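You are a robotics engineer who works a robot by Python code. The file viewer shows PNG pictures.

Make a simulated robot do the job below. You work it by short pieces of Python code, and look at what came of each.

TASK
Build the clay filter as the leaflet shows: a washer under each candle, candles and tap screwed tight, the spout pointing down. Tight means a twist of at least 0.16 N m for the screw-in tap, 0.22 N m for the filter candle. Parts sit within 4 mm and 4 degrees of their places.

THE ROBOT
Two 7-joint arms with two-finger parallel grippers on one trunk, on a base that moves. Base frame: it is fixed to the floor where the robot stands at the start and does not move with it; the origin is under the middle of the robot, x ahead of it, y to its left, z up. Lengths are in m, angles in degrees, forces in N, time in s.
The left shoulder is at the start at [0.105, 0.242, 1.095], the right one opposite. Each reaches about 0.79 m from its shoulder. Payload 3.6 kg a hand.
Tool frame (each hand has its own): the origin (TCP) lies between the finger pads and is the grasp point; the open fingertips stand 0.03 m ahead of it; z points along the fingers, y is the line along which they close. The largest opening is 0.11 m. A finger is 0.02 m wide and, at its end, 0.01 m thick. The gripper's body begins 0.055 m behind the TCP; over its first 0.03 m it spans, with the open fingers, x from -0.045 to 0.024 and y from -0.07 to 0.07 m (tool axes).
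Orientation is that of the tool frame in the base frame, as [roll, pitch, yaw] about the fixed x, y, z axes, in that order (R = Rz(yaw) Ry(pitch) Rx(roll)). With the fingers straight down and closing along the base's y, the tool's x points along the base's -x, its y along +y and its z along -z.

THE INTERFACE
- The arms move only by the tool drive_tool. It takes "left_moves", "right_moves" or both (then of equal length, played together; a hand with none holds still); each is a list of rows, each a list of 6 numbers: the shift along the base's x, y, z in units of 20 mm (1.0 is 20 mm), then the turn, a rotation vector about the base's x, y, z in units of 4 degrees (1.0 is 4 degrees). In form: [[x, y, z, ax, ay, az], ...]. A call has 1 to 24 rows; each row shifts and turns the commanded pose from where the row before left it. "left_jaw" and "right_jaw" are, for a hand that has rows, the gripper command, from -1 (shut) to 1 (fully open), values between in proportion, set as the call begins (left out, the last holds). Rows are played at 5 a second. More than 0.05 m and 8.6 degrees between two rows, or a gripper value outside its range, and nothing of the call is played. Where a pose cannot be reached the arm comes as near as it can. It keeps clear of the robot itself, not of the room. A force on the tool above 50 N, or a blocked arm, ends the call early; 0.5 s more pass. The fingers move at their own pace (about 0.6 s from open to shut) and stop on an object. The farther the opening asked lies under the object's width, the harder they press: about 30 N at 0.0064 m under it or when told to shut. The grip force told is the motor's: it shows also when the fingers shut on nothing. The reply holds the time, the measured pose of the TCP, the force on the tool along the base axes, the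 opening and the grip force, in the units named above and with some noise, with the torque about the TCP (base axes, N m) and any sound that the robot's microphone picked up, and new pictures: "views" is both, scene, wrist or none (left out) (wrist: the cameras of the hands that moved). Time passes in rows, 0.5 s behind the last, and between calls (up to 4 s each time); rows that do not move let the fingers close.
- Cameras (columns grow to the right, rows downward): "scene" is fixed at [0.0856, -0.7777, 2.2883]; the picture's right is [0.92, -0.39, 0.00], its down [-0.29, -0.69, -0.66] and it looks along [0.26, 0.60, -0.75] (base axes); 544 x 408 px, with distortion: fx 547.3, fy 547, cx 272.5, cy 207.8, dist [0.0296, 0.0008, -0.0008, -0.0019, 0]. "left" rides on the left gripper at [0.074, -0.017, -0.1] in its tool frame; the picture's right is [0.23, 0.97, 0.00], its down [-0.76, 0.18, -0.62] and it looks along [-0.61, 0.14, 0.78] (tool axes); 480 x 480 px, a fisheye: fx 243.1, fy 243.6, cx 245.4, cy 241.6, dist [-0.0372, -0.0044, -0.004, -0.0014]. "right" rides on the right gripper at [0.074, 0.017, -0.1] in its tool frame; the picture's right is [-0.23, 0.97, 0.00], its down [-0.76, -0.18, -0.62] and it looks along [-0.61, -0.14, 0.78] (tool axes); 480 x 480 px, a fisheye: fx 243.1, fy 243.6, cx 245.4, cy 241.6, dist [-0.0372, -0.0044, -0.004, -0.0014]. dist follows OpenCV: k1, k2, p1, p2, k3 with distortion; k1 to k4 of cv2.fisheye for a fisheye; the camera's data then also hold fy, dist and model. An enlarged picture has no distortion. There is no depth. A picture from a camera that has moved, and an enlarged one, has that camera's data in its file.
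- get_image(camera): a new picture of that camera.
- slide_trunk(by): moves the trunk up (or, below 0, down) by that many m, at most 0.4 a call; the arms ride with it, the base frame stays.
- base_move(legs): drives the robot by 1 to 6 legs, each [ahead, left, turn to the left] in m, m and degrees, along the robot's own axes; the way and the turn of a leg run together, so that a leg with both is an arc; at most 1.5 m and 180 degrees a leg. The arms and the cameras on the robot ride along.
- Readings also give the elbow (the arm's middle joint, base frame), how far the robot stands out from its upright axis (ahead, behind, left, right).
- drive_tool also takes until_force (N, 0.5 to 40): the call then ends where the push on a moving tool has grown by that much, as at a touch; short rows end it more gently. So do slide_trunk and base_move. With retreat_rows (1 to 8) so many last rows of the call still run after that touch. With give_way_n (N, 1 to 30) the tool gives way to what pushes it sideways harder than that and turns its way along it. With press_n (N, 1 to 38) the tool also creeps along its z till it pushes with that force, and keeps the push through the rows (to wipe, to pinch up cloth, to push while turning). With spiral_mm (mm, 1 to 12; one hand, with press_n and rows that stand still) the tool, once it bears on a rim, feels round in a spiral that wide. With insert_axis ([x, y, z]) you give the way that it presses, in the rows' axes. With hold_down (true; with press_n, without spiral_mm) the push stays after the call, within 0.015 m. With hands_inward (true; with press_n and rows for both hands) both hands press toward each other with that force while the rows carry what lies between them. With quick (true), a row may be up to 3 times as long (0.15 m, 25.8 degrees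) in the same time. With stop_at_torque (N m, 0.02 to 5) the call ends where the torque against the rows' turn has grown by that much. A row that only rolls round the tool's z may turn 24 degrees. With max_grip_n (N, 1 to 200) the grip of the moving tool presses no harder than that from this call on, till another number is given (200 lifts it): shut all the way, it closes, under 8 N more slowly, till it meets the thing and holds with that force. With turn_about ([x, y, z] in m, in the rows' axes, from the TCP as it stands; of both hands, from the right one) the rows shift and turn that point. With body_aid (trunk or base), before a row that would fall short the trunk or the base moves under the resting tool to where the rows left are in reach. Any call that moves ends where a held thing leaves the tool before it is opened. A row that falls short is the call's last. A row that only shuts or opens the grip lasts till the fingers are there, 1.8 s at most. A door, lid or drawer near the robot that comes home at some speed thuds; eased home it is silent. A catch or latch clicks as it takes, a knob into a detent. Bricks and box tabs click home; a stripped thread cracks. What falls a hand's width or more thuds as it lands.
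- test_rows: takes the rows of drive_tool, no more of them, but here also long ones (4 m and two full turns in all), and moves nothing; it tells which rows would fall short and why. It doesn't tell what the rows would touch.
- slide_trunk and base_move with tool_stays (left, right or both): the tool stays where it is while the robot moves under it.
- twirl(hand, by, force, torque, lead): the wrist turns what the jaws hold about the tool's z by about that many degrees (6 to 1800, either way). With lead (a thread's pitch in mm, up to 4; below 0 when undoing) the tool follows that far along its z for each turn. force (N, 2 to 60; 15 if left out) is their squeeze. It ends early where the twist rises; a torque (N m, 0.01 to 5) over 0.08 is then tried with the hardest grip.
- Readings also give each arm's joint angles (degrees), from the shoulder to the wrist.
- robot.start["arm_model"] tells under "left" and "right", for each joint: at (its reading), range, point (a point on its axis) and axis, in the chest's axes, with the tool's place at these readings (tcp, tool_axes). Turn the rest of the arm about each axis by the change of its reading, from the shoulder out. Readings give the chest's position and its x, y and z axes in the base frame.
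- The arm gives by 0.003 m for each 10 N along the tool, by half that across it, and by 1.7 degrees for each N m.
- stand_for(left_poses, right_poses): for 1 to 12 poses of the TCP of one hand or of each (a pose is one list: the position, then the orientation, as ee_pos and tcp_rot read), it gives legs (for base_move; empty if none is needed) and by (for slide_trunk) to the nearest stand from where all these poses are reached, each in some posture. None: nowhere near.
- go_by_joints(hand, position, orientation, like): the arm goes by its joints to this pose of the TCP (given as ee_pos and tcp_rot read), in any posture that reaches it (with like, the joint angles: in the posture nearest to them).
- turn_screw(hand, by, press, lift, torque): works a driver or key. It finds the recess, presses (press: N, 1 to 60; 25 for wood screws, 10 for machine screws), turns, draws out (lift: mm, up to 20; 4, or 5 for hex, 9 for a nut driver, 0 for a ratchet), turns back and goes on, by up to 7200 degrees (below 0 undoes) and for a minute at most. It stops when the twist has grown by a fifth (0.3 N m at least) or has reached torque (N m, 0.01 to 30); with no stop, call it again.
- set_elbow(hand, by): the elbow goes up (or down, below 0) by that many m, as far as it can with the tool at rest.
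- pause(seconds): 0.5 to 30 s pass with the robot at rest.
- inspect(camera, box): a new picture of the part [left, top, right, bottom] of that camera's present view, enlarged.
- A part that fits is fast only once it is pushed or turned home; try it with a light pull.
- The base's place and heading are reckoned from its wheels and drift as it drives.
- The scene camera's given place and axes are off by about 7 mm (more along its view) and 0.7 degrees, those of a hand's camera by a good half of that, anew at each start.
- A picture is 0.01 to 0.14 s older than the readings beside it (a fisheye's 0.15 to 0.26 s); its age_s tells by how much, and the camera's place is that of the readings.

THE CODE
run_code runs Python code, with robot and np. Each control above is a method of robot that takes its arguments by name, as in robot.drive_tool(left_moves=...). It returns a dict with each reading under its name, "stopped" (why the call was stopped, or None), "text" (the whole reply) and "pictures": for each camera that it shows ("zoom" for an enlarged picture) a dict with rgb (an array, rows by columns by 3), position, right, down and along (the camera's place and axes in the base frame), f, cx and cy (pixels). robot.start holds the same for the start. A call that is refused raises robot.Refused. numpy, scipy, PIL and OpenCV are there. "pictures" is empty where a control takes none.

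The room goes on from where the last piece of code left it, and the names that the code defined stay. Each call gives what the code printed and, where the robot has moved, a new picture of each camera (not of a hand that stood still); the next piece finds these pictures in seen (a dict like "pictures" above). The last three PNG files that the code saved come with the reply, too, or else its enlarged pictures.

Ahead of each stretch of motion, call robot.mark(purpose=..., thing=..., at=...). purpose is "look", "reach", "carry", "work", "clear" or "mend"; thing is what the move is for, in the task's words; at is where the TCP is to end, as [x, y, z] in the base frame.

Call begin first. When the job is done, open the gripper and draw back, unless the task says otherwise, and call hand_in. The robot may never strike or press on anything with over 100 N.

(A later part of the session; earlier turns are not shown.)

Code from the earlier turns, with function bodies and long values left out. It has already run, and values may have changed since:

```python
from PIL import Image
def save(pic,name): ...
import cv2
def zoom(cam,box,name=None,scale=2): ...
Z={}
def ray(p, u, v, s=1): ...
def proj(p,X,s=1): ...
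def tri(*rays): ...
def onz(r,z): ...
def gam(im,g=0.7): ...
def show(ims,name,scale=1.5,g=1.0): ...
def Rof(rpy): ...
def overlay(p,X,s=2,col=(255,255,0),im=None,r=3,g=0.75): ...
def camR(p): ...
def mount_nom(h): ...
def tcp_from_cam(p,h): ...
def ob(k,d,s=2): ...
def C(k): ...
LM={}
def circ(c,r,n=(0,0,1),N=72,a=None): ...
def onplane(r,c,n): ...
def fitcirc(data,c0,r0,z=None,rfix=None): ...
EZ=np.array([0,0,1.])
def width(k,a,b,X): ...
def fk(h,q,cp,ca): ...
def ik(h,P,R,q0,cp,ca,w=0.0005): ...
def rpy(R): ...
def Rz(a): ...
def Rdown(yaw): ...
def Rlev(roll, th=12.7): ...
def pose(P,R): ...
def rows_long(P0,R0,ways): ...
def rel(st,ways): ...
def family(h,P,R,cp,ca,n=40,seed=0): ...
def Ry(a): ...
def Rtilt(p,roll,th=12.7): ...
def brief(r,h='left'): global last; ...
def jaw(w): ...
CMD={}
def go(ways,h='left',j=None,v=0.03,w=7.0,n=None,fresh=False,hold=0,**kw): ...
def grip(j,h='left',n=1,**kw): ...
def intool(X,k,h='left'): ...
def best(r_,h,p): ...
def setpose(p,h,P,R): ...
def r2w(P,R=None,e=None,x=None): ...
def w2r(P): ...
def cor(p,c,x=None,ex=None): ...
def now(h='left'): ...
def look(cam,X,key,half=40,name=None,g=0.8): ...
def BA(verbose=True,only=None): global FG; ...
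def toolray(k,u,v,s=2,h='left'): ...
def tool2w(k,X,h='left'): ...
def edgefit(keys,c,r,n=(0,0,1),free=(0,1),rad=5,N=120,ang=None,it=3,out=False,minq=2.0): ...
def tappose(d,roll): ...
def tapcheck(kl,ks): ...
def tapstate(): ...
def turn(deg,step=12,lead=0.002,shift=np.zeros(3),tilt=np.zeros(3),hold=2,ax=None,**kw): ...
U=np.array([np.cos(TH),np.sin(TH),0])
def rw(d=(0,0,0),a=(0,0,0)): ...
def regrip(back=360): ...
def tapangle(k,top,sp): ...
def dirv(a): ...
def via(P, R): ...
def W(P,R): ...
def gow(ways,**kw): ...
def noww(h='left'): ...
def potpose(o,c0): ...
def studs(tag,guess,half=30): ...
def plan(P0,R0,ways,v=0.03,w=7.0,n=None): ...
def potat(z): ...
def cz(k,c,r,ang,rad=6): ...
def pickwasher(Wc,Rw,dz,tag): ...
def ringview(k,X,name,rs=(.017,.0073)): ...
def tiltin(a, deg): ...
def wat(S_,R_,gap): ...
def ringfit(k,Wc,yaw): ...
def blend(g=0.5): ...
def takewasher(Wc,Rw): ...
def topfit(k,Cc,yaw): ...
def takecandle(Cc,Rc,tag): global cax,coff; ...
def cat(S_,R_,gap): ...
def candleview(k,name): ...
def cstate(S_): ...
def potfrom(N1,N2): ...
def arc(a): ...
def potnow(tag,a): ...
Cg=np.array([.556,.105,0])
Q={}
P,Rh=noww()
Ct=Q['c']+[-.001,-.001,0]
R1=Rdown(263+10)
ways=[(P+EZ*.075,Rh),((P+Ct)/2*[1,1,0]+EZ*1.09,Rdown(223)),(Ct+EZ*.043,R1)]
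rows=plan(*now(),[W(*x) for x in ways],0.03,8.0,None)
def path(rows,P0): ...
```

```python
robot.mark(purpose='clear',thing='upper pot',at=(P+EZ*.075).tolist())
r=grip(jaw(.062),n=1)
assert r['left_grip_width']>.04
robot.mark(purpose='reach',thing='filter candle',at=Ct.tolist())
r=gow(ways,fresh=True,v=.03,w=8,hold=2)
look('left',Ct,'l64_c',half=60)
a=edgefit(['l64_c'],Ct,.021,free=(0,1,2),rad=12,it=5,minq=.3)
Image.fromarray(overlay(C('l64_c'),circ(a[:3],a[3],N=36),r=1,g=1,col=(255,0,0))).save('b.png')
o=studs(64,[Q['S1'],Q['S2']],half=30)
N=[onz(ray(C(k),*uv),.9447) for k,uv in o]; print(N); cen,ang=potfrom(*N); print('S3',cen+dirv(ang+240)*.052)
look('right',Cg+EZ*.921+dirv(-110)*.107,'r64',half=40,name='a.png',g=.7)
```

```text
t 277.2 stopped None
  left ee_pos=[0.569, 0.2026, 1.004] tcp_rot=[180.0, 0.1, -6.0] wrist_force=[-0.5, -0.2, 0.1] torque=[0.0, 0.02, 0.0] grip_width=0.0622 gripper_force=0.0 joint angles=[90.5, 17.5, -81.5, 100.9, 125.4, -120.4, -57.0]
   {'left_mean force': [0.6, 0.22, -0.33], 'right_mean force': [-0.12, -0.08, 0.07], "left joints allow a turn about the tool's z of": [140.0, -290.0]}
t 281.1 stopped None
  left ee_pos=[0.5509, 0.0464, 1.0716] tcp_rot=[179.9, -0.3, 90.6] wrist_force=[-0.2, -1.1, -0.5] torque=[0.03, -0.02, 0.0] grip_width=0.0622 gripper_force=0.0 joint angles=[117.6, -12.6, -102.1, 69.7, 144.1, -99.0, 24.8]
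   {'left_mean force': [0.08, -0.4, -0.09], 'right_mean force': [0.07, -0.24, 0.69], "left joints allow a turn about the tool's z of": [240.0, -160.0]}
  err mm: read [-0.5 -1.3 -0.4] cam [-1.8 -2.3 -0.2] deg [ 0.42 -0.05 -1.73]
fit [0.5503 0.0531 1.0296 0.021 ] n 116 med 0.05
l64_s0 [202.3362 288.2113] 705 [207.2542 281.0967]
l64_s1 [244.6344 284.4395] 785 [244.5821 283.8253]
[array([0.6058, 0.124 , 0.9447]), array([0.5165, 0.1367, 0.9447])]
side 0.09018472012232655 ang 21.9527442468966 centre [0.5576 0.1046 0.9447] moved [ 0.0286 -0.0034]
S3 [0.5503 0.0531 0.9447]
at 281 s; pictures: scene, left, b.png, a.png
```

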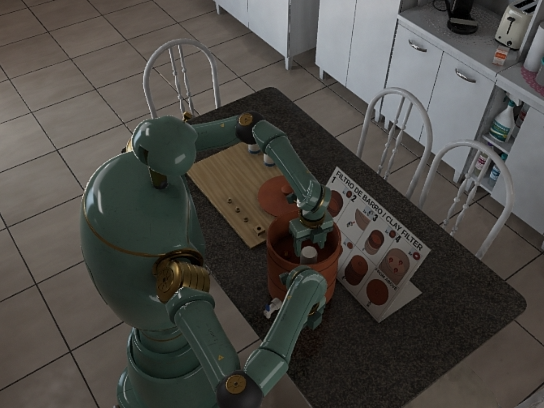

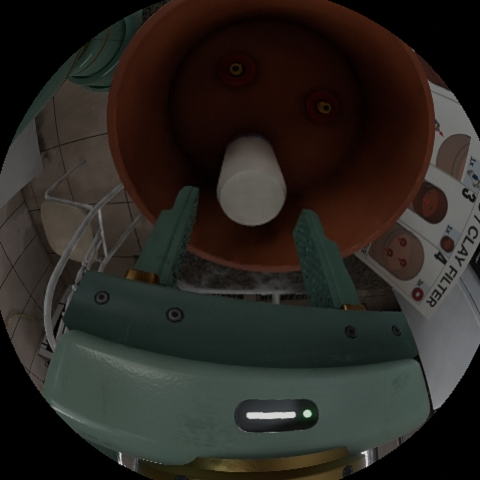

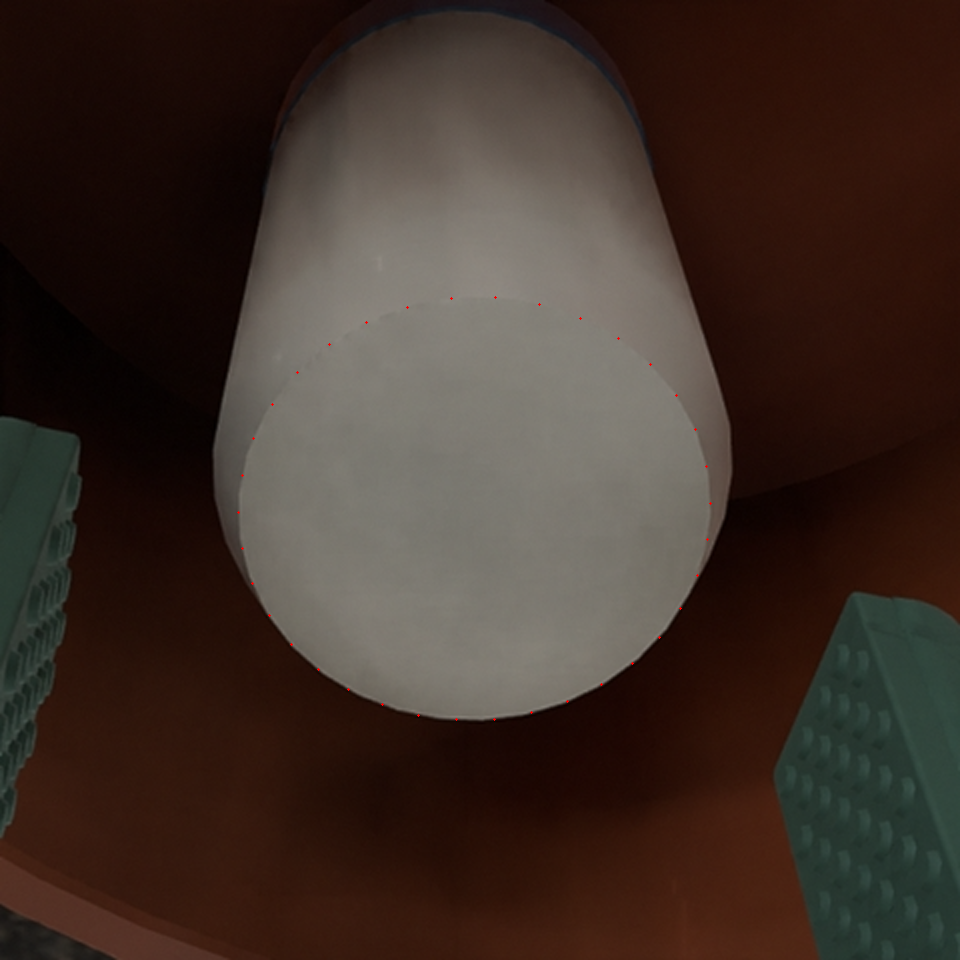

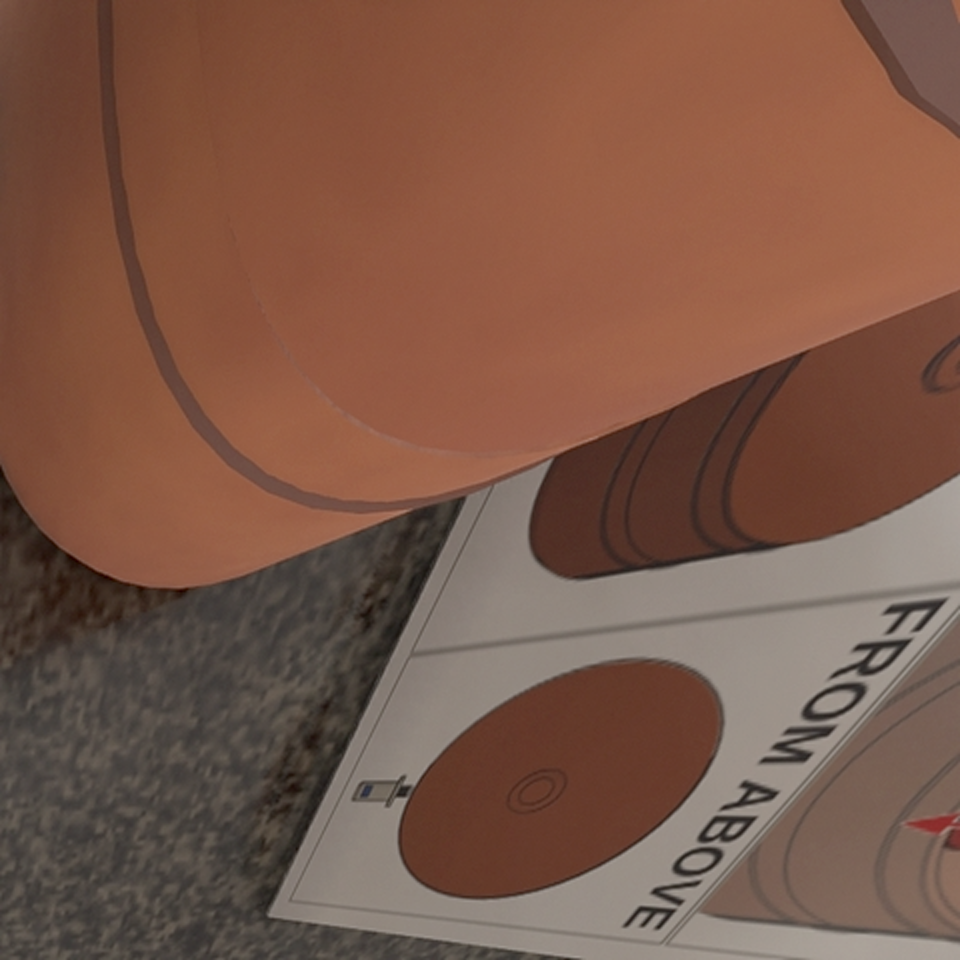

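```python
LM['S1'],LM['S2']=N; LM['S3']=np.r_[a[:2],.9447]; Ct=np.r_[a[:2],1.029]
blend(0.8)
r=gow([(Ct+EZ*.028,R1),(Ct-EZ*.003,R1)],v=0.012,hold=1,until_force=6)
P,Rh=noww(); print('off',np.round((P-Ct)*1000,1))
assert not r['stopped']
r=grip(-1,n=2)
P,Rh=noww(); print('off',np.round((P-Ct)*1000,1))
```

```text
t 283.4 stopped None
  left ee_pos=[0.552, 0.048, 1.0259] tcp_rot=[179.9, -0.3, 90.5] wrist_force=[0.6, -0.4, 0.2] torque=[0.04, 0.0, -0.02] grip_width=0.0622 gripper_force=0.1 joint angles=[112.4, -12.5, -104.3, 71.3, 137.5, -94.3, 24.2]
   {"left joints allow a turn about the tool's z of": [230.0, -170.0]}
  err mm: read [ 0.1  0.2 -0.1] cam [-0.8 -1.5  0.3] deg [ 0.26 -0.12 -1.81]
off [-0.6 -0.8 -3.6]
t 284.4 stopped None
  left ee_pos=[0.5523, 0.0474, 1.0259] tcp_rot=[179.9, -0.3, 90.5] wrist_force=[2.0, 0.0, 2.3] torque=[0.03, 0.01, 0.0] grip_width=0.0469 gripper_force=29.8 joint angles=[112.4, -12.5, -104.3, 71.1, 137.6, -94.4, 24.2]
   {'left_mean force': [0.66, -0.42, 0.55], 'right_mean force': [0.12, -0.11, -0.08], "left joints allow a turn about the tool's z of": [230.0, -170.0]}
off [ 0.2 -0.9 -3.4]
at 284 s; pictures: scene, left
```

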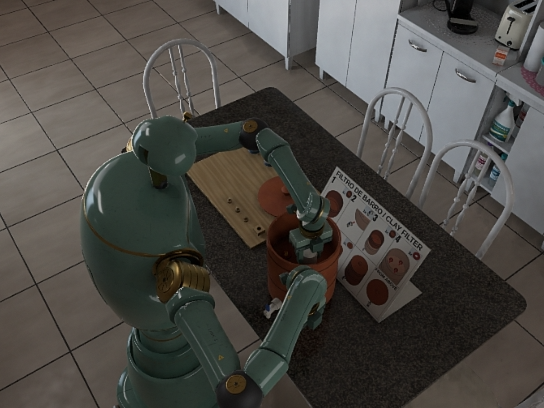

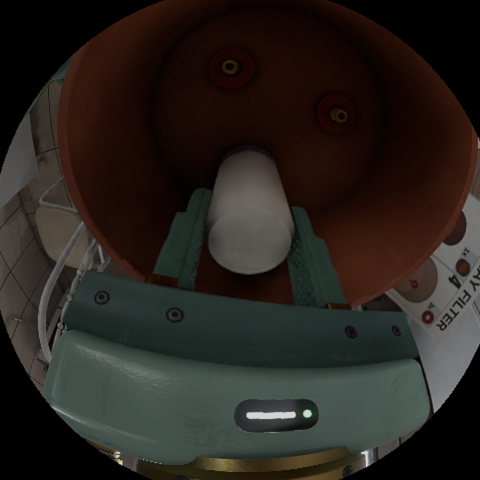

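```python
robot.mark(purpose='work',thing='filter candle',at=(Ct-EZ*.003).tolist())
def slow(steps,tq,hold=0):
    rows=[[0,0,-.002*d/360/.02,0,0,-d/4] for d in steps]+[[0.]*6]*hold
    r=robot.drive_tool(left_moves=rows,stop_at_torque=tq); brief(r); CMD['left']=now(); return r
r=slow([.3,.3,.4,.4,.5,.6,.8,1,1.2,1.5,2,2,2,2,2,2,2,2,2,2],.25)
o=studs(65,N,half=30)
N2=[onz(ray(C(k),*uv),.9447) for k,uv in o]; cen,ang=potfrom(*N2)
```

```text
t 288.7 stopped None
  left ee_pos=[0.552, 0.0475, 1.0258] tcp_rot=[179.8, -0.4, 63.8] wrist_force=[1.6, -0.4, 1.3] torque=[-0.03, 0.05, 0.0] grip_width=0.0469 gripper_force=29.7 joint angles=[108.1, -11.6, -98.8, 71.3, 133.7, -100.2, 1.3]
   {"left joints allow a turn about the tool's z of": [200.0, -190.0]}
l65_s0 [225.183  306.1046] 1109 [212.6841 294.685 ]
l65_s1 [285.8179 286.9652] 1120 [272.3201 296.0857]
side 0.0899243020164849 ang 20.398133238436998 centre [0.559  0.1041 0.9447] moved [ 0.03   -0.0039]
at 289 s; pictures: scene, left, 802_zoom.png, 804_zoom.png
```

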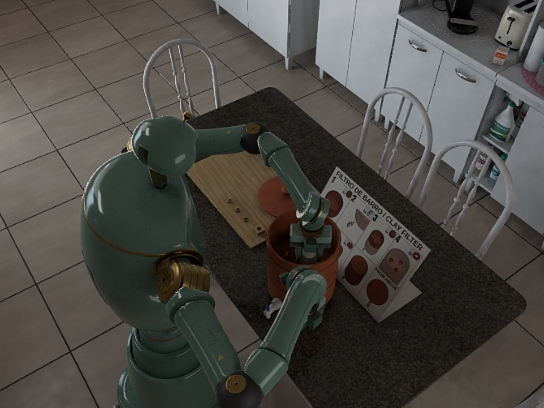

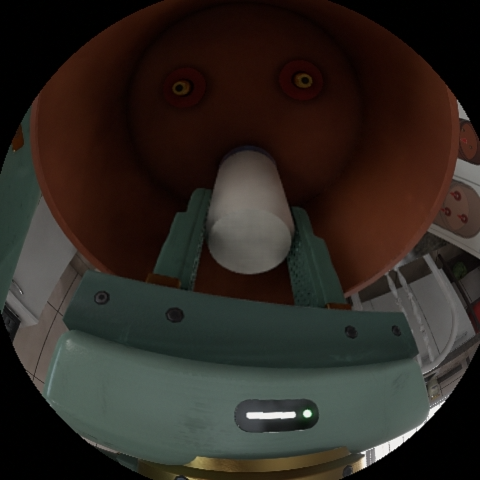

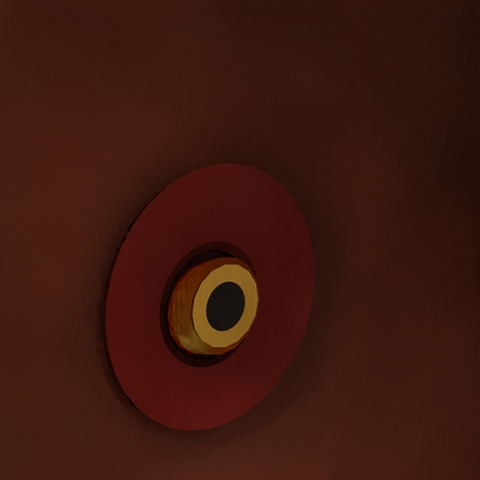

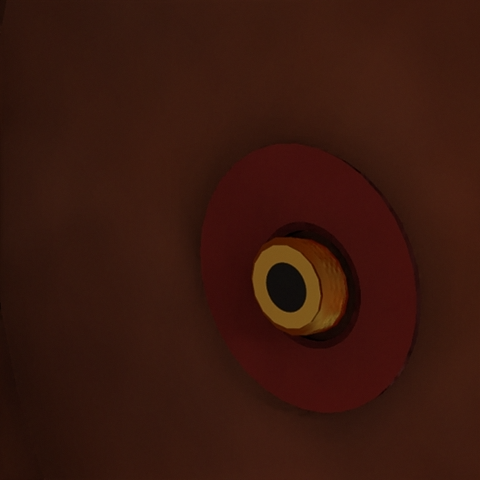

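```python
r=turn(185,step=9,lead=.002,ax=-EZ,stop_at_torque=0.1)
def chk(tag,Ct,gs):
    P,Rh=noww(); print('off',np.round((P-Ct)*1000,1))
    look('left',Ct,f'l{tag}_c',half=70)
    a=edgefit([f'l{tag}_c'],Ct,.021,free=(0,1,2),rad=9,it=4,minq=.3)
    look('scene',np.array([.55,.10,.95])-EZ*.03-U*.03,f's{tag}',half=62,name='a.png')
    look('right',Cg+EZ*.921+dirv(-110)*.107,f'r{tag}',half=40,name='b.png',g=.7)
    return a
a=chk(66,Ct,N)
```

```text
t 293.5 stopped None
  left ee_pos=[0.5531, 0.0475, 1.0255] tcp_rot=[179.9, -0.3, -121.6] wrist_force=[1.4, 2.8, -0.7] torque=[0.0, 0.01, 0.06] grip_width=0.047 gripper_force=30.3 joint angles=[83.0, -14.2, -67.2, 71.5, 121.3, -140.6, -163.1]
   {'left_mean force': [1.67, 2.07, 0.31], 'right_mean force': [0.08, 0.24, 0.03], "left joints allow a turn about the tool's z of": [20.0, -360.0]}
off [ 0.7  0.4 -4.4]
fit [0.5508 0.0529 1.0279 0.021 ] n 120 med 0.04
at 294 s; pictures: scene, left, a.png, b.png
```

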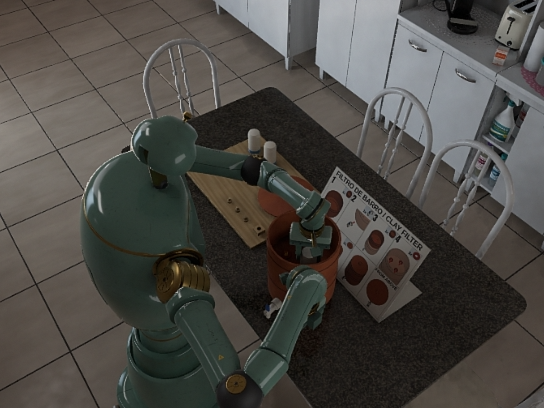

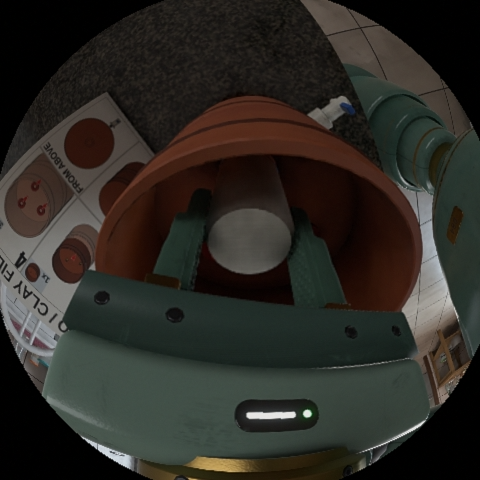

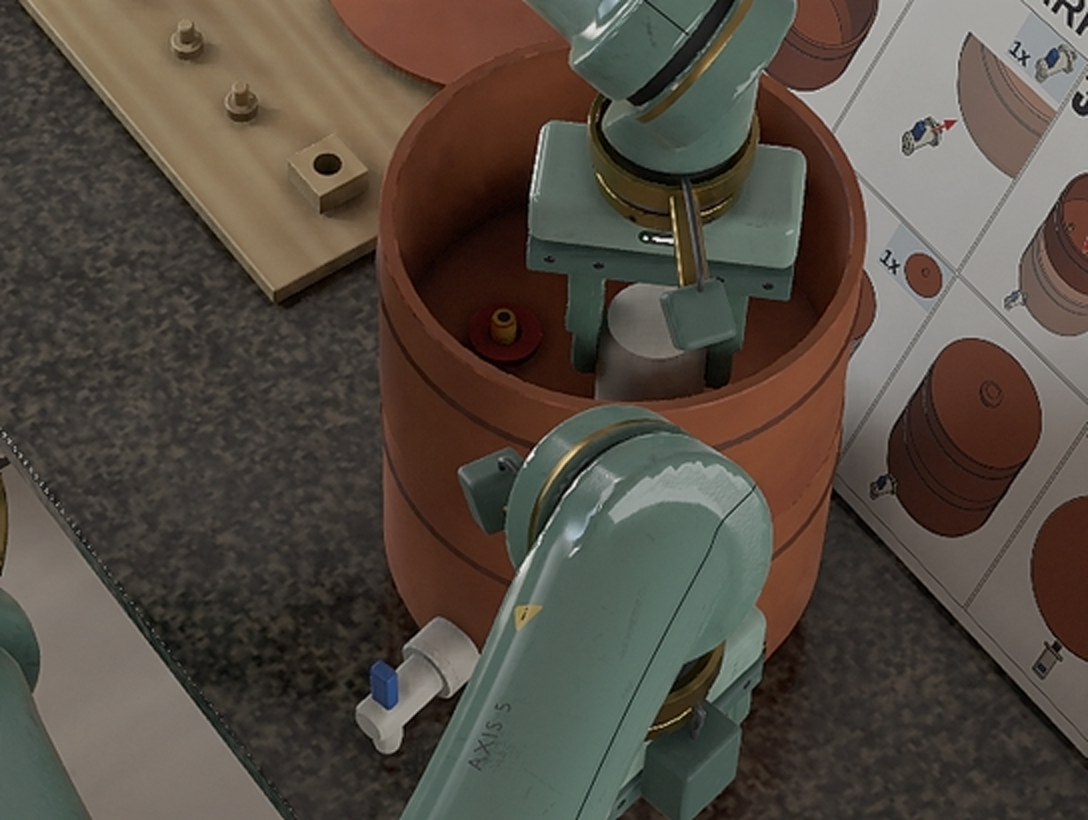

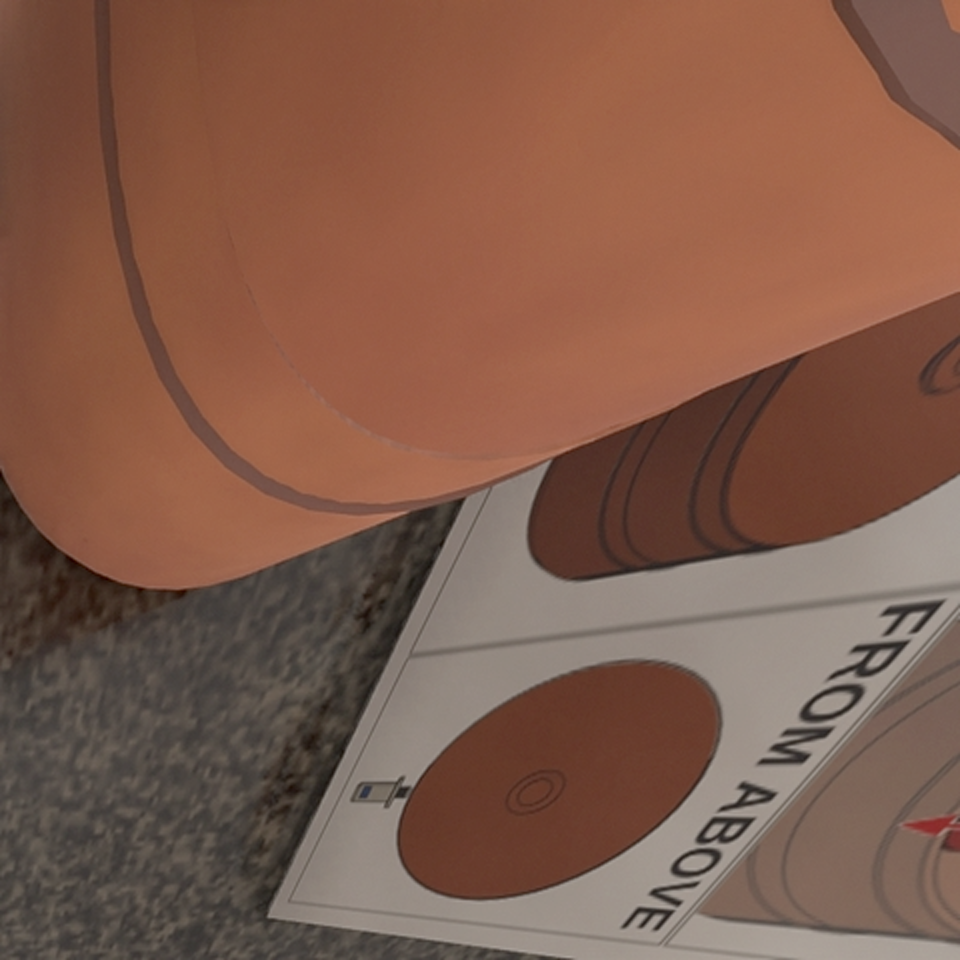

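```python
def regrip(back,w=.054,step=20,shift=np.zeros(3)):
    r=grip(jaw(w),n=1)
    assert r['left_grip_width']>.051
    r=turn(back,step=step,lead=0,ax=EZ,hold=0,shift=shift,until_force=5)
    assert not r['stopped']
    r=grip(-1,n=2)
    assert .044<r['left_grip_width']<.050
    return r
try:
    r=regrip(180)
except robot.Refused as e: print('refused',e)
P,Rh=noww(); print('off',np.round((P-Ct)*1000,1))
```

```text
t 294.2 stopped None
  left ee_pos=[0.5526, 0.0475, 1.0252] tcp_rot=[179.9, -0.4, -121.5] wrist_force=[-0.3, 0.2, -0.7] torque=[0.03, 0.02, 0.0] grip_width=0.0538 gripper_force=0.0 joint angles=[83.2, -14.2, -67.2, 71.6, 121.5, -140.5, -162.8]
   {'left_mean force': [0.31, 1.17, -0.25], 'right_mean force': [-0.02, 0.24, 0.03], "left joints allow a turn about the tool's z of": [20.0, -360.0]}
t 296.7 stopped None
  left ee_pos=[0.5527, 0.0475, 1.0252] tcp_rot=[179.9, -0.4, 58.8] wrist_force=[-0.6, 0.3, 0.6] torque=[-0.01, 0.01, 0.01] grip_width=0.0538 gripper_force=0.1 joint angles=[107.7, -11.4, -98.3, 71.5, 133.3, -100.8, -3.2]
   {"left joints allow a turn about the tool's z of": [200.0, -200.0]}
t 297.7 stopped None
  left ee_pos=[0.5525, 0.0475, 1.0247] tcp_rot=[179.9, -0.4, 58.7] wrist_force=[1.1, -0.5, 0.1] torque=[-0.01, -0.05, 0.02] grip_width=0.047 gripper_force=29.6 joint angles=[107.7, -11.4, -98.3, 71.7, 133.2, -100.7, -3.1]
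   {'left_mean force': [0.79, -0.39, 0.03], 'right_mean force': [-0.11, 0.15, -0.02], "left joints allow a turn about the tool's z of": [200.0, -200.0]}
off [-0.9 -0.3 -4.2]
at 298 s; pictures: scene, left
```

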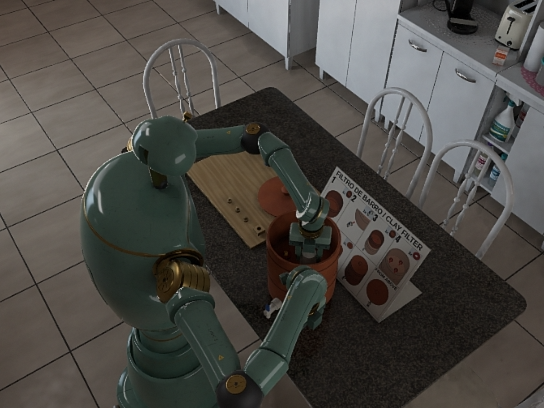

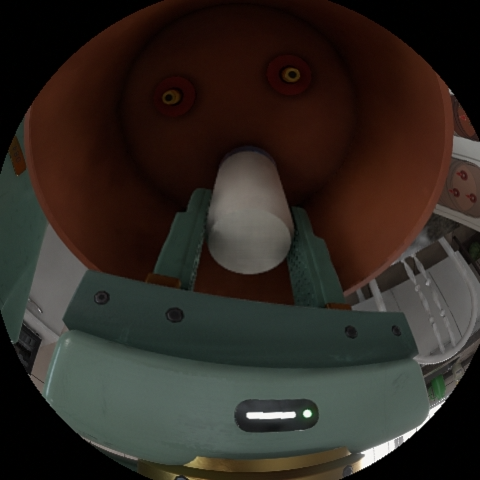

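```python
o=studs(67,N,half=30); N2=[onz(ray(C(k),*uv),.9447) for k,uv in o]; cen,ang=potfrom(*N2)
r=slow([2]+[3]*21,.2,hold=2)
o=studs(68,N,half=30)
if all(x is not None for x in o): N2=[onz(ray(C(k),*uv),.9447) for k,uv in o]; cen,ang=potfrom(*N2)
a=chk(68,Ct,N)
```

```text
l67_s0 [201.6518 291.5293] 1143 [205.8585 289.1566]
l67_s1 [257.9135 283.7976] 1156 [259.8829 283.795 ]
side 0.08982741163727402 ang 21.815173713652086 centre [0.557  0.1046 0.9447] moved [ 0.028  -0.0034]
t 302.6 stopped None
  left ee_pos=[0.5528, 0.0484, 1.0254] tcp_rot=[179.9, -0.5, -6.5] wrist_force=[0.0, 0.9, -0.1] torque=[-0.1, -0.29, 0.03] grip_width=0.047 gripper_force=30.0 joint angles=[98.0, -10.7, -86.3, 72.1, 126.4, -114.4, -60.5]
   {'left_mean force': [0.11, 0.29, 0.54], 'right_mean force': [-0.21, 0.28, -0.23], "left joints allow a turn about the tool's z of": [130.0, -260.0]}
l68_s0 [270.3288 283.3179] 1186 [271.6569 287.3898]
l68_s1 [255.3667 255.9316] 1009 [258.8066 260.9569]
side 0.08997545598906052 ang 21.789347130632137 centre [0.5581 0.1048 0.9447] moved [ 0.0291 -0.0032]
off [-0.1  0.4 -4.3]
fit [0.5506 0.0535 1.0278 0.021 ] n 120 med 0.04
at 303 s; pictures: scene, left, a.png, b.png
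```

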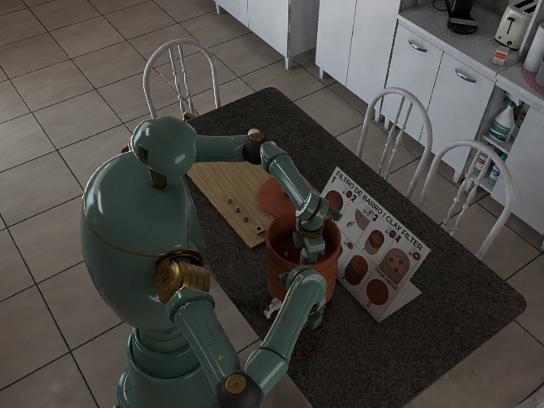

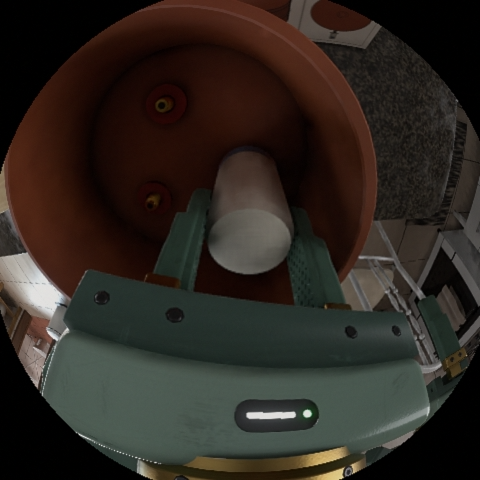

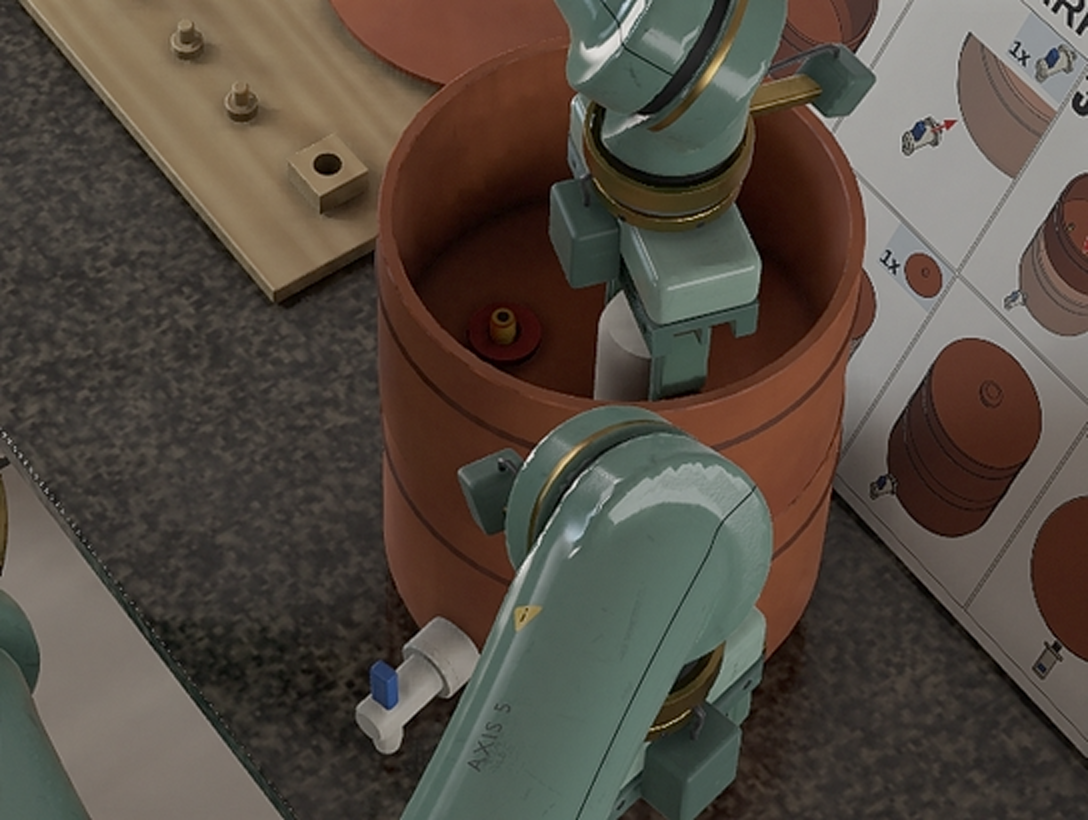

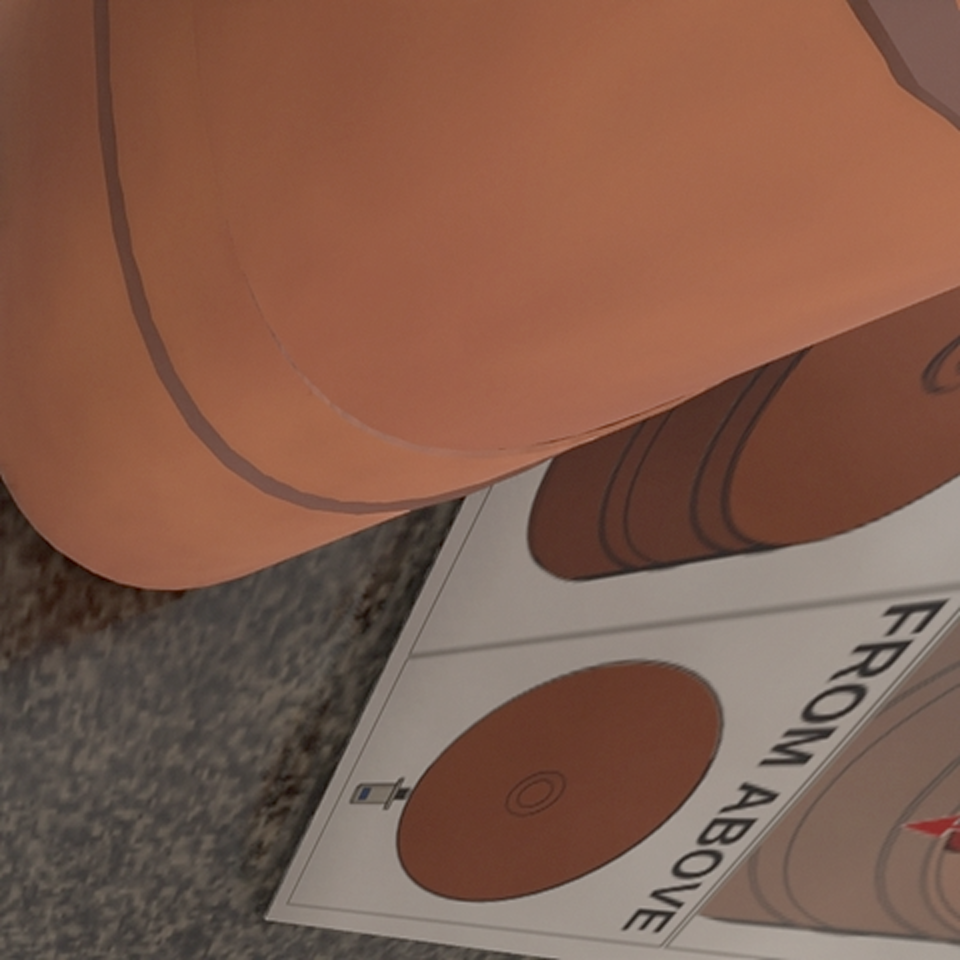

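```python
r=turn(118,step=7,lead=.002,ax=-EZ,stop_at_torque=0.1)
a=chk(69,Ct,N)
```

```text
t 307.2 stopped None
  left ee_pos=[0.5523, 0.0488, 1.0241] tcp_rot=[179.9, -0.4, -124.1] wrist_force=[0.2, -0.1, -3.0] torque=[-0.02, -0.06, -0.03] grip_width=0.047 gripper_force=29.8 joint angles=[82.9, -14.1, -67.2, 71.9, 121.3, -140.5, -165.4]
   {'left_mean force': [0.66, -0.01, -0.09], 'right_mean force': [0.08, 0.25, 0.02], "left joints allow a turn about the tool's z of": [20.0, -360.0]}
off [-0.3  0.5 -5.1]
fit [0.5499 0.0533 1.0269 0.021 ] n 119 med 0.04
at 307 s; pictures: scene, left, a.png, b.png
```

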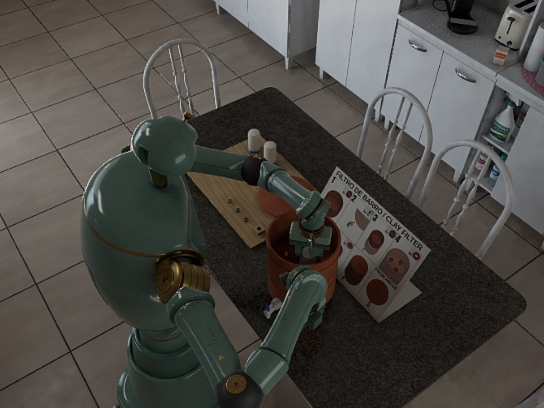

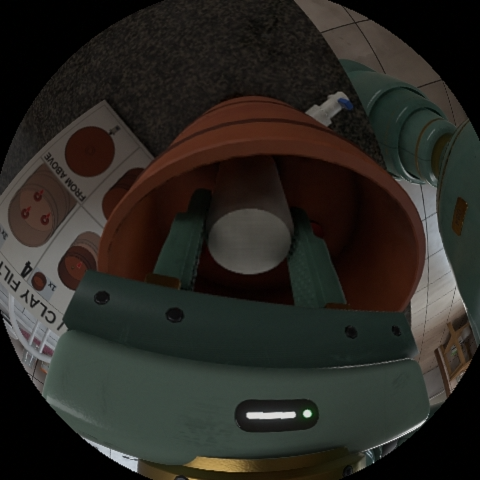

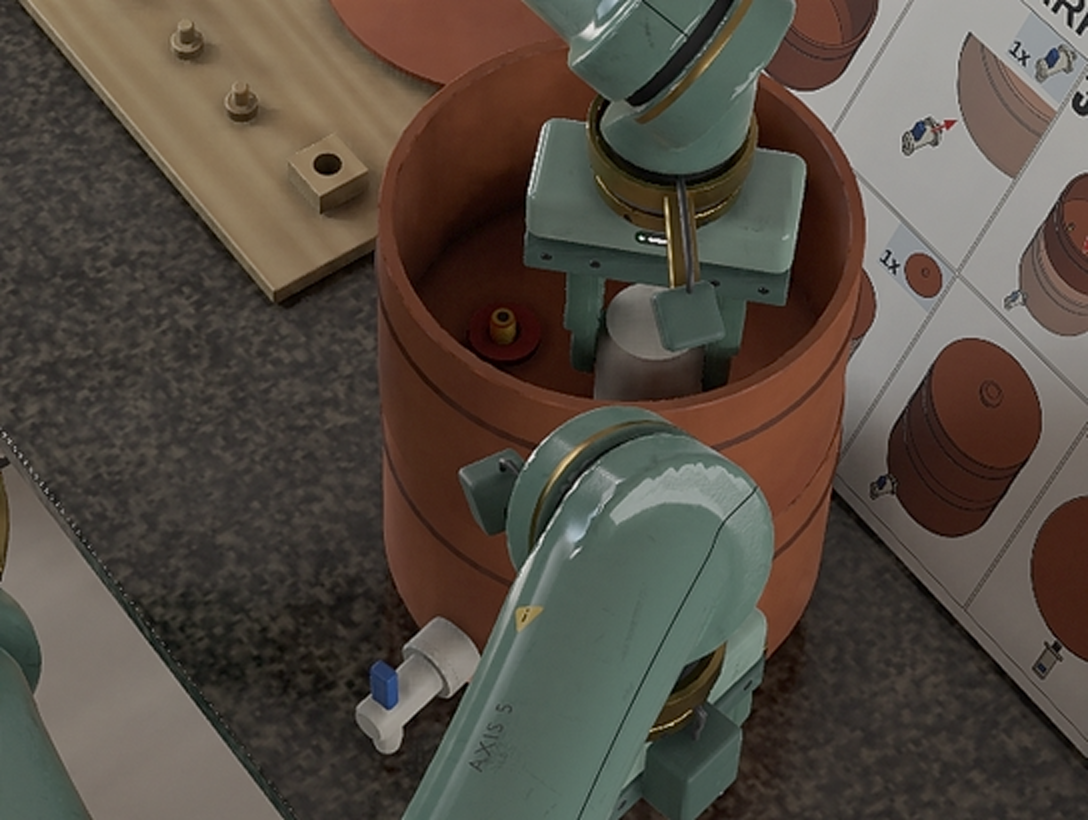

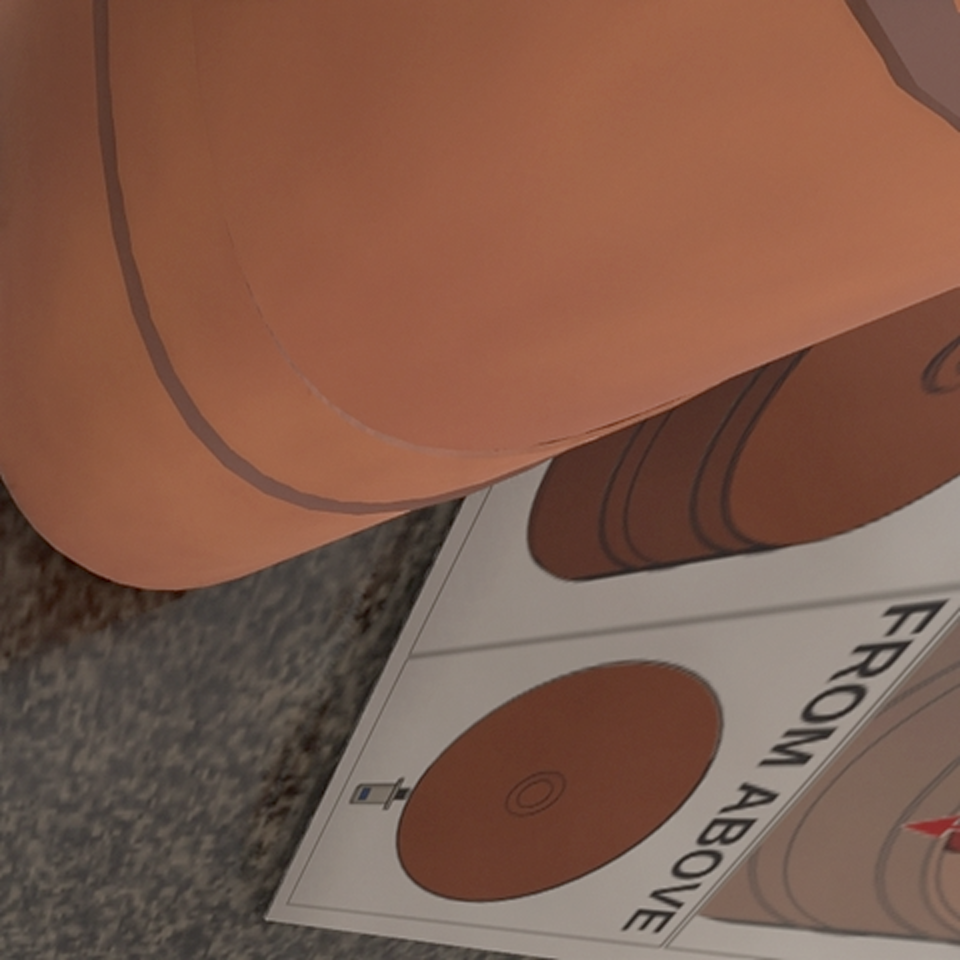

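```python
print(robot.test_rows(left_moves=[[0,0,0,0,0,5]]*14)['text'][:300])
r=regrip(270)
r=turn(265,step=13,lead=.002,ax=-EZ,stop_at_torque=0.09)
a=chk(70,Ct-EZ*.003,N)
```

```text
every row is in reach
t 308.5 stopped None
  left ee_pos=[0.551, 0.0483, 1.0253] tcp_rot=[179.9, -0.4, -124.1] wrist_force=[1.1, 0.9, 0.4] torque=[0.0, 0.02, -0.02] grip_width=0.0538 gripper_force=0.0 joint angles=[83.1, -14.1, -67.3, 71.9, 121.6, -140.5, -165.3]
   {'left_mean force': [0.24, 0.01, -1.53], 'right_mean force': [0.06, -0.19, -0.1], "left joints allow a turn about the tool's z of": [20.0, -360.0]}
t 312.0 stopped None
  left ee_pos=[0.5526, 0.0491, 1.024] tcp_rot=[179.6, -0.5, 145.7] wrist_force=[-0.4, -0.5, -0.4] torque=[0.02, 0.01, 0.02] grip_width=0.0538 gripper_force=0.0 joint angles=[114.7, -13.4, -108.3, 70.9, 140.5, -90.5, 76.3]
   {"left joints allow a turn about the tool's z of": [290.0, -110.0]}
t 313.0 stopped None
  left ee_pos=[0.5509, 0.0496, 1.0246] tcp_rot=[179.6, -0.5, 145.7] wrist_force=[-1.4, 1.7, 0.2] torque=[-0.01, -0.01, 0.02] grip_width=0.047 gripper_force=29.4 joint angles=[114.8, -13.4, -108.3, 70.9, 140.6, -90.6, 76.3]
   {'left_mean force': [-0.9, 1.14, 0.05], 'right_mean force': [-0.14, -0.3, 0.08], "left joints allow a turn about the tool's z of": [290.0, -110.0]}
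t 317.4 stopped stopped in row 20 (left hand): the torque grew by the amount asked; the commanded pose is now the measured one
  left ee_pos=[0.5522, 0.048, 1.0241] tcp_rot=[179.9, -0.4, -78.6] wrist_force=[1.2, -1.0, -0.1] torque=[-0.01, -0.01, -0.19] grip_width=0.047 gripper_force=29.9 joint angles=[84.8, -13.3, -70.0, 71.9, 120.9, -135.7, -122.6]
   {"left joints allow a turn about the tool's z of": [60.0, -340.0], 'stopped in row 20 (left hand)': 'the torque grew by the amount asked; the commanded pose is now the measured one'}
off [-0.3 -0.5 -1.5]
fit [0.5499 0.0532 1.0273 0.021 ] n 120 med 0.04
at 317 s; pictures: scene, left, a.png, b.png
```

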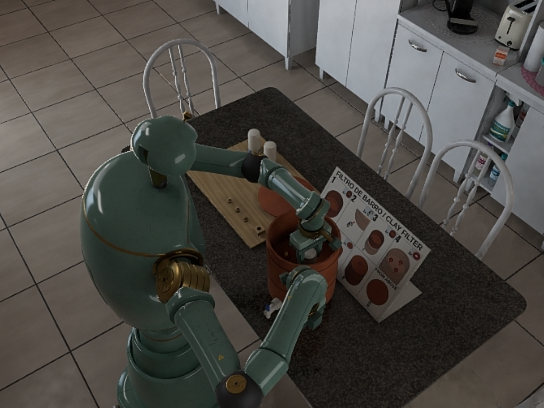

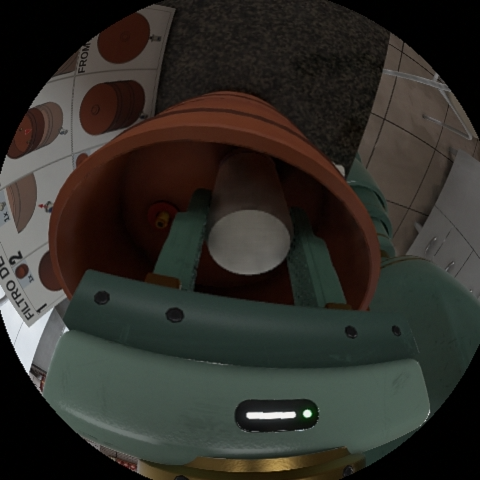

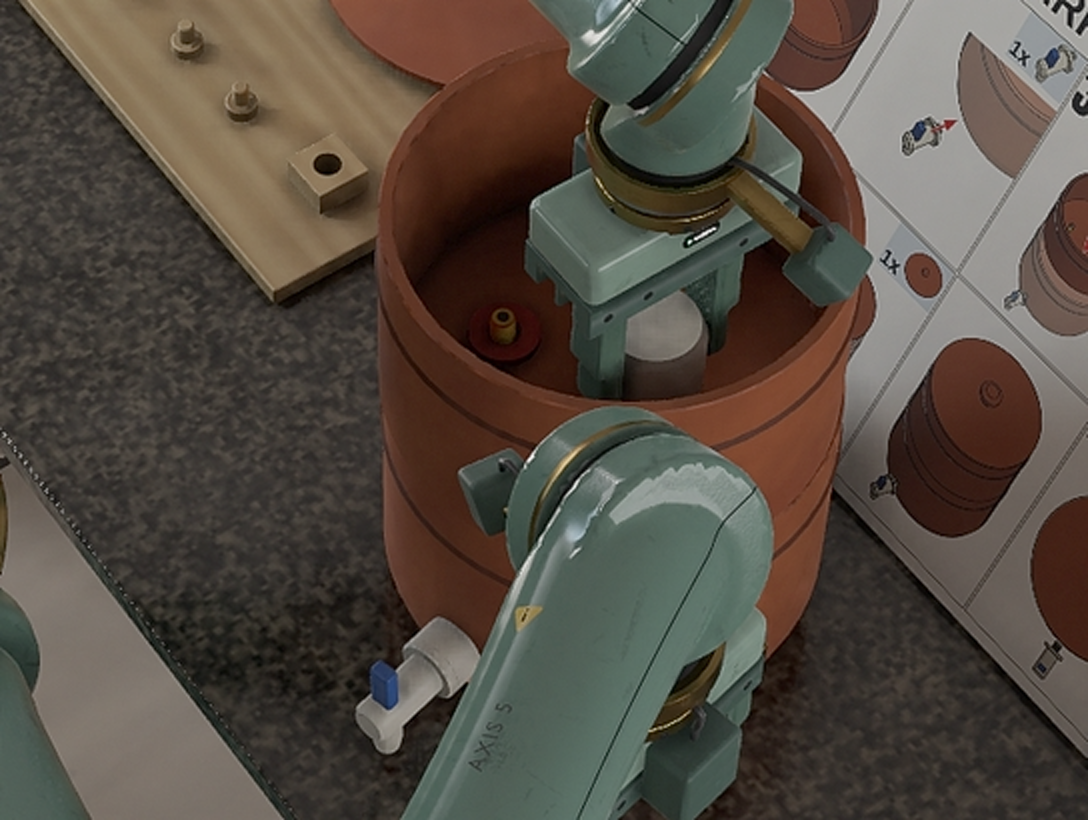

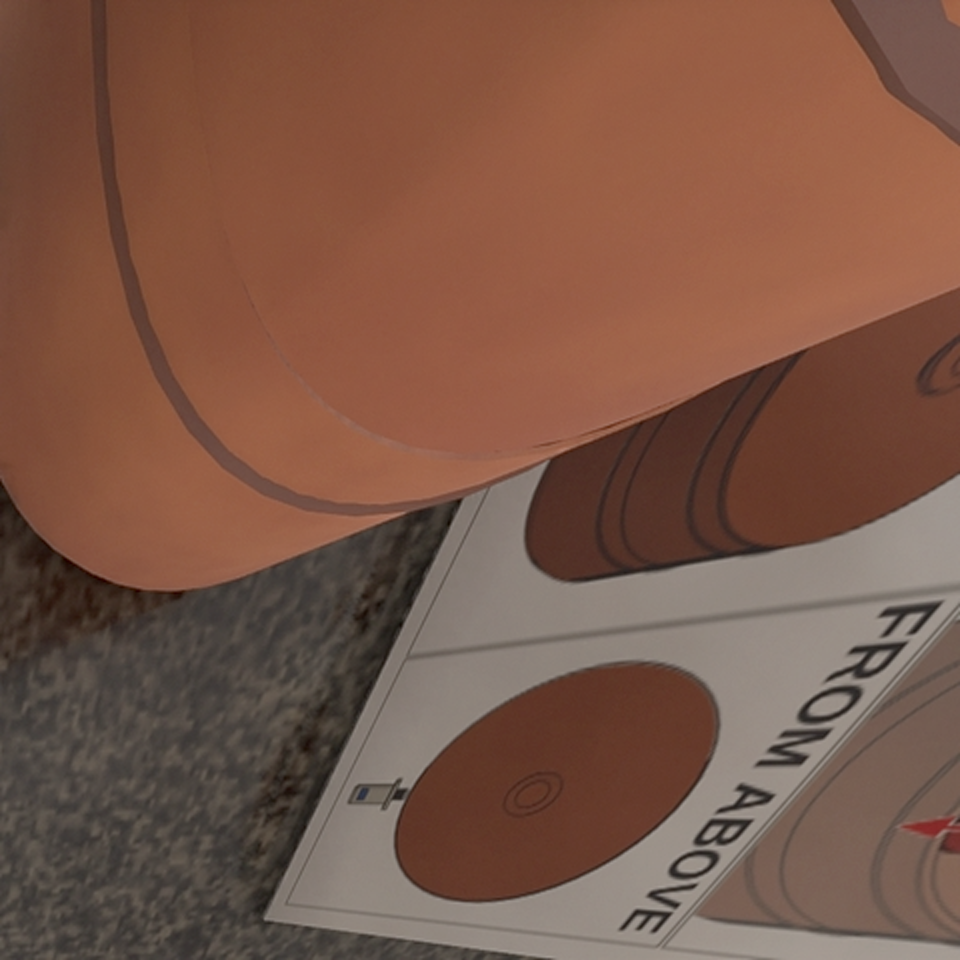

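```python
def snugstep(d):
    n=max(2,int(np.ceil(d/2)))
    rows=[[0,0,-.002*d/n/360/.02,0,0,-d/n/4]]*n
    r=robot.drive_tool(left_moves=rows); brief(r); CMD['left']=now(); return r['left_torque'][2]
t=snugstep(4)
print(last['text'][:900])
```

```text
t 318.0 stopped None
  left ee_pos=[0.5521, 0.048, 1.0241] tcp_rot=[179.9, -0.5, -81.2] wrist_force=[0.7, -2.0, 1.0] torque=[-0.06, -0.05, 0.32] grip_width=0.047 gripper_force=29.5 joint angles=[84.5, -13.4, -69.6, 71.7, 120.8, -136.2, -125.0]
   {"left joints allow a turn about the tool's z of": [60.0, -340.0]}
t: 318.0
left_ee_pos: [0.5521, 0.048, 1.0241]
left_tcp_rot: [179.9, -0.5, -81.2]
left_wrist_force: [0.7, -2.0, 1.0]
left_torque: [-0.06, -0.05, 0.32]
left_grip_width: 0.047
left_gripper_force: 29.5
left_joint angles: [84.5, -13.4, -69.6, 71.7, 120.8, -136.2, -125.0]
left_elbow: [0.5009, 0.3254, 1.1392]
right_ee_pos: [0.4295, -0.1668, 1.0405]
right_tcp_rot: [-179.7, -0.1, 112.8]
right_wrist_force: [0.1, 0.2, 0.7]
right_torque: [-0.03, 0.05, -0.01]
right_grip_width: 0.1102
right_gripper_force: 0.0
right_joint angles: [143.7, 83.3, -130.5, 133.6, -118.5, 110.4, -105.3]
right_elbow: [0.2018, -0.3413, 1.223]
left joints allow a turn about the tool's z of: [60.0, -340.0]
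trunk travel left (down, up): [-0.313, 0.45]
robot x, y, heading: [0.1313, 0.2165, -5.4]
stands out: [0.498, 0.312, 0.306, 0.618]
chest position: [0.1771, 0.21, 1.1997]
chest axes: [[0.9863, -0.0919, -0.1371], [0.0928, 0.9957,
at 318 s; pictures: scene
```

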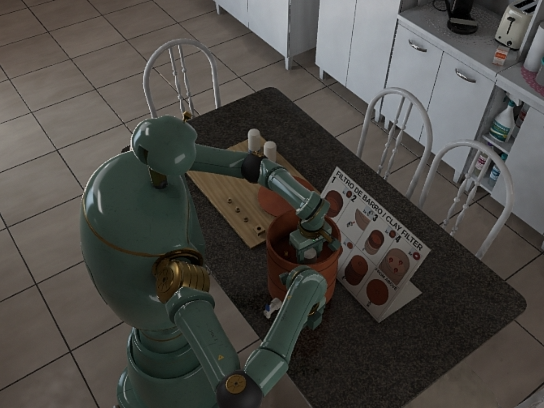

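```python
t=snugstep(2)
def scenepot(tag,name='a.png'):
    look('scene',np.array([.55,.10,.95])-EZ*.03-U*.03,f's{tag}',half=62,name=name)
scenepot(71)
def shiftpx(k0,k1,uv,h=22):
    u,v=[int(x/2) for x in uv]; A=Z[k0]['rgb'][v-h:v+h,u-h:u+h].astype(np.float32); B=Z[k1]['rgb'][v-h-6:v+h+6,u-h-6:u+h+6].astype(np.float32)
    A=cv2.resize(A,None,fx=6,fy=6,interpolation=cv2.INTER_CUBIC); B=cv2.resize(B,None,fx=6,fy=6,interpolation=cv2.INTER_CUBIC)
    m=cv2.matchTemplate(B,A,cv2.TM_CCOEFF_NORMED); j,i=np.unravel_index(m.argmax(),m.shape); return np.array([i-36,j-36])/3,m.max()
for k in ['s66','s68','s69','s70','s71']: print(k,shiftpx('s63',k,(503,328),12))
```

```text
t 318.6 stopped None
  left ee_pos=[0.5521, 0.048, 1.0241] tcp_rot=[179.8, -0.4, -83.3] wrist_force=[-3.2, -1.0, -0.3] torque=[0.04, 0.04, 0.47] grip_width=0.047 gripper_force=29.6 joint angles=[84.2, -13.5, -69.2, 71.7, 120.8, -136.7, -126.9]
   {"left joints allow a turn about the tool's z of": [60.0, -340.0]}
s66 (array([0.6667, 0.    ]), np.float32(0.84756535))
s68 (array([-0.3333, -0.3333]), np.float32(0.87064534))
s69 (array([-0.3333, -0.3333]), np.float32(0.87308586))
s70 (array([-0.3333, -0.3333]), np.float32(0.8699511))
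s71 (array([-0.3333, -0.3333]), np.float32(0.8547409))
at 319 s; pictures: scene, a.png
```

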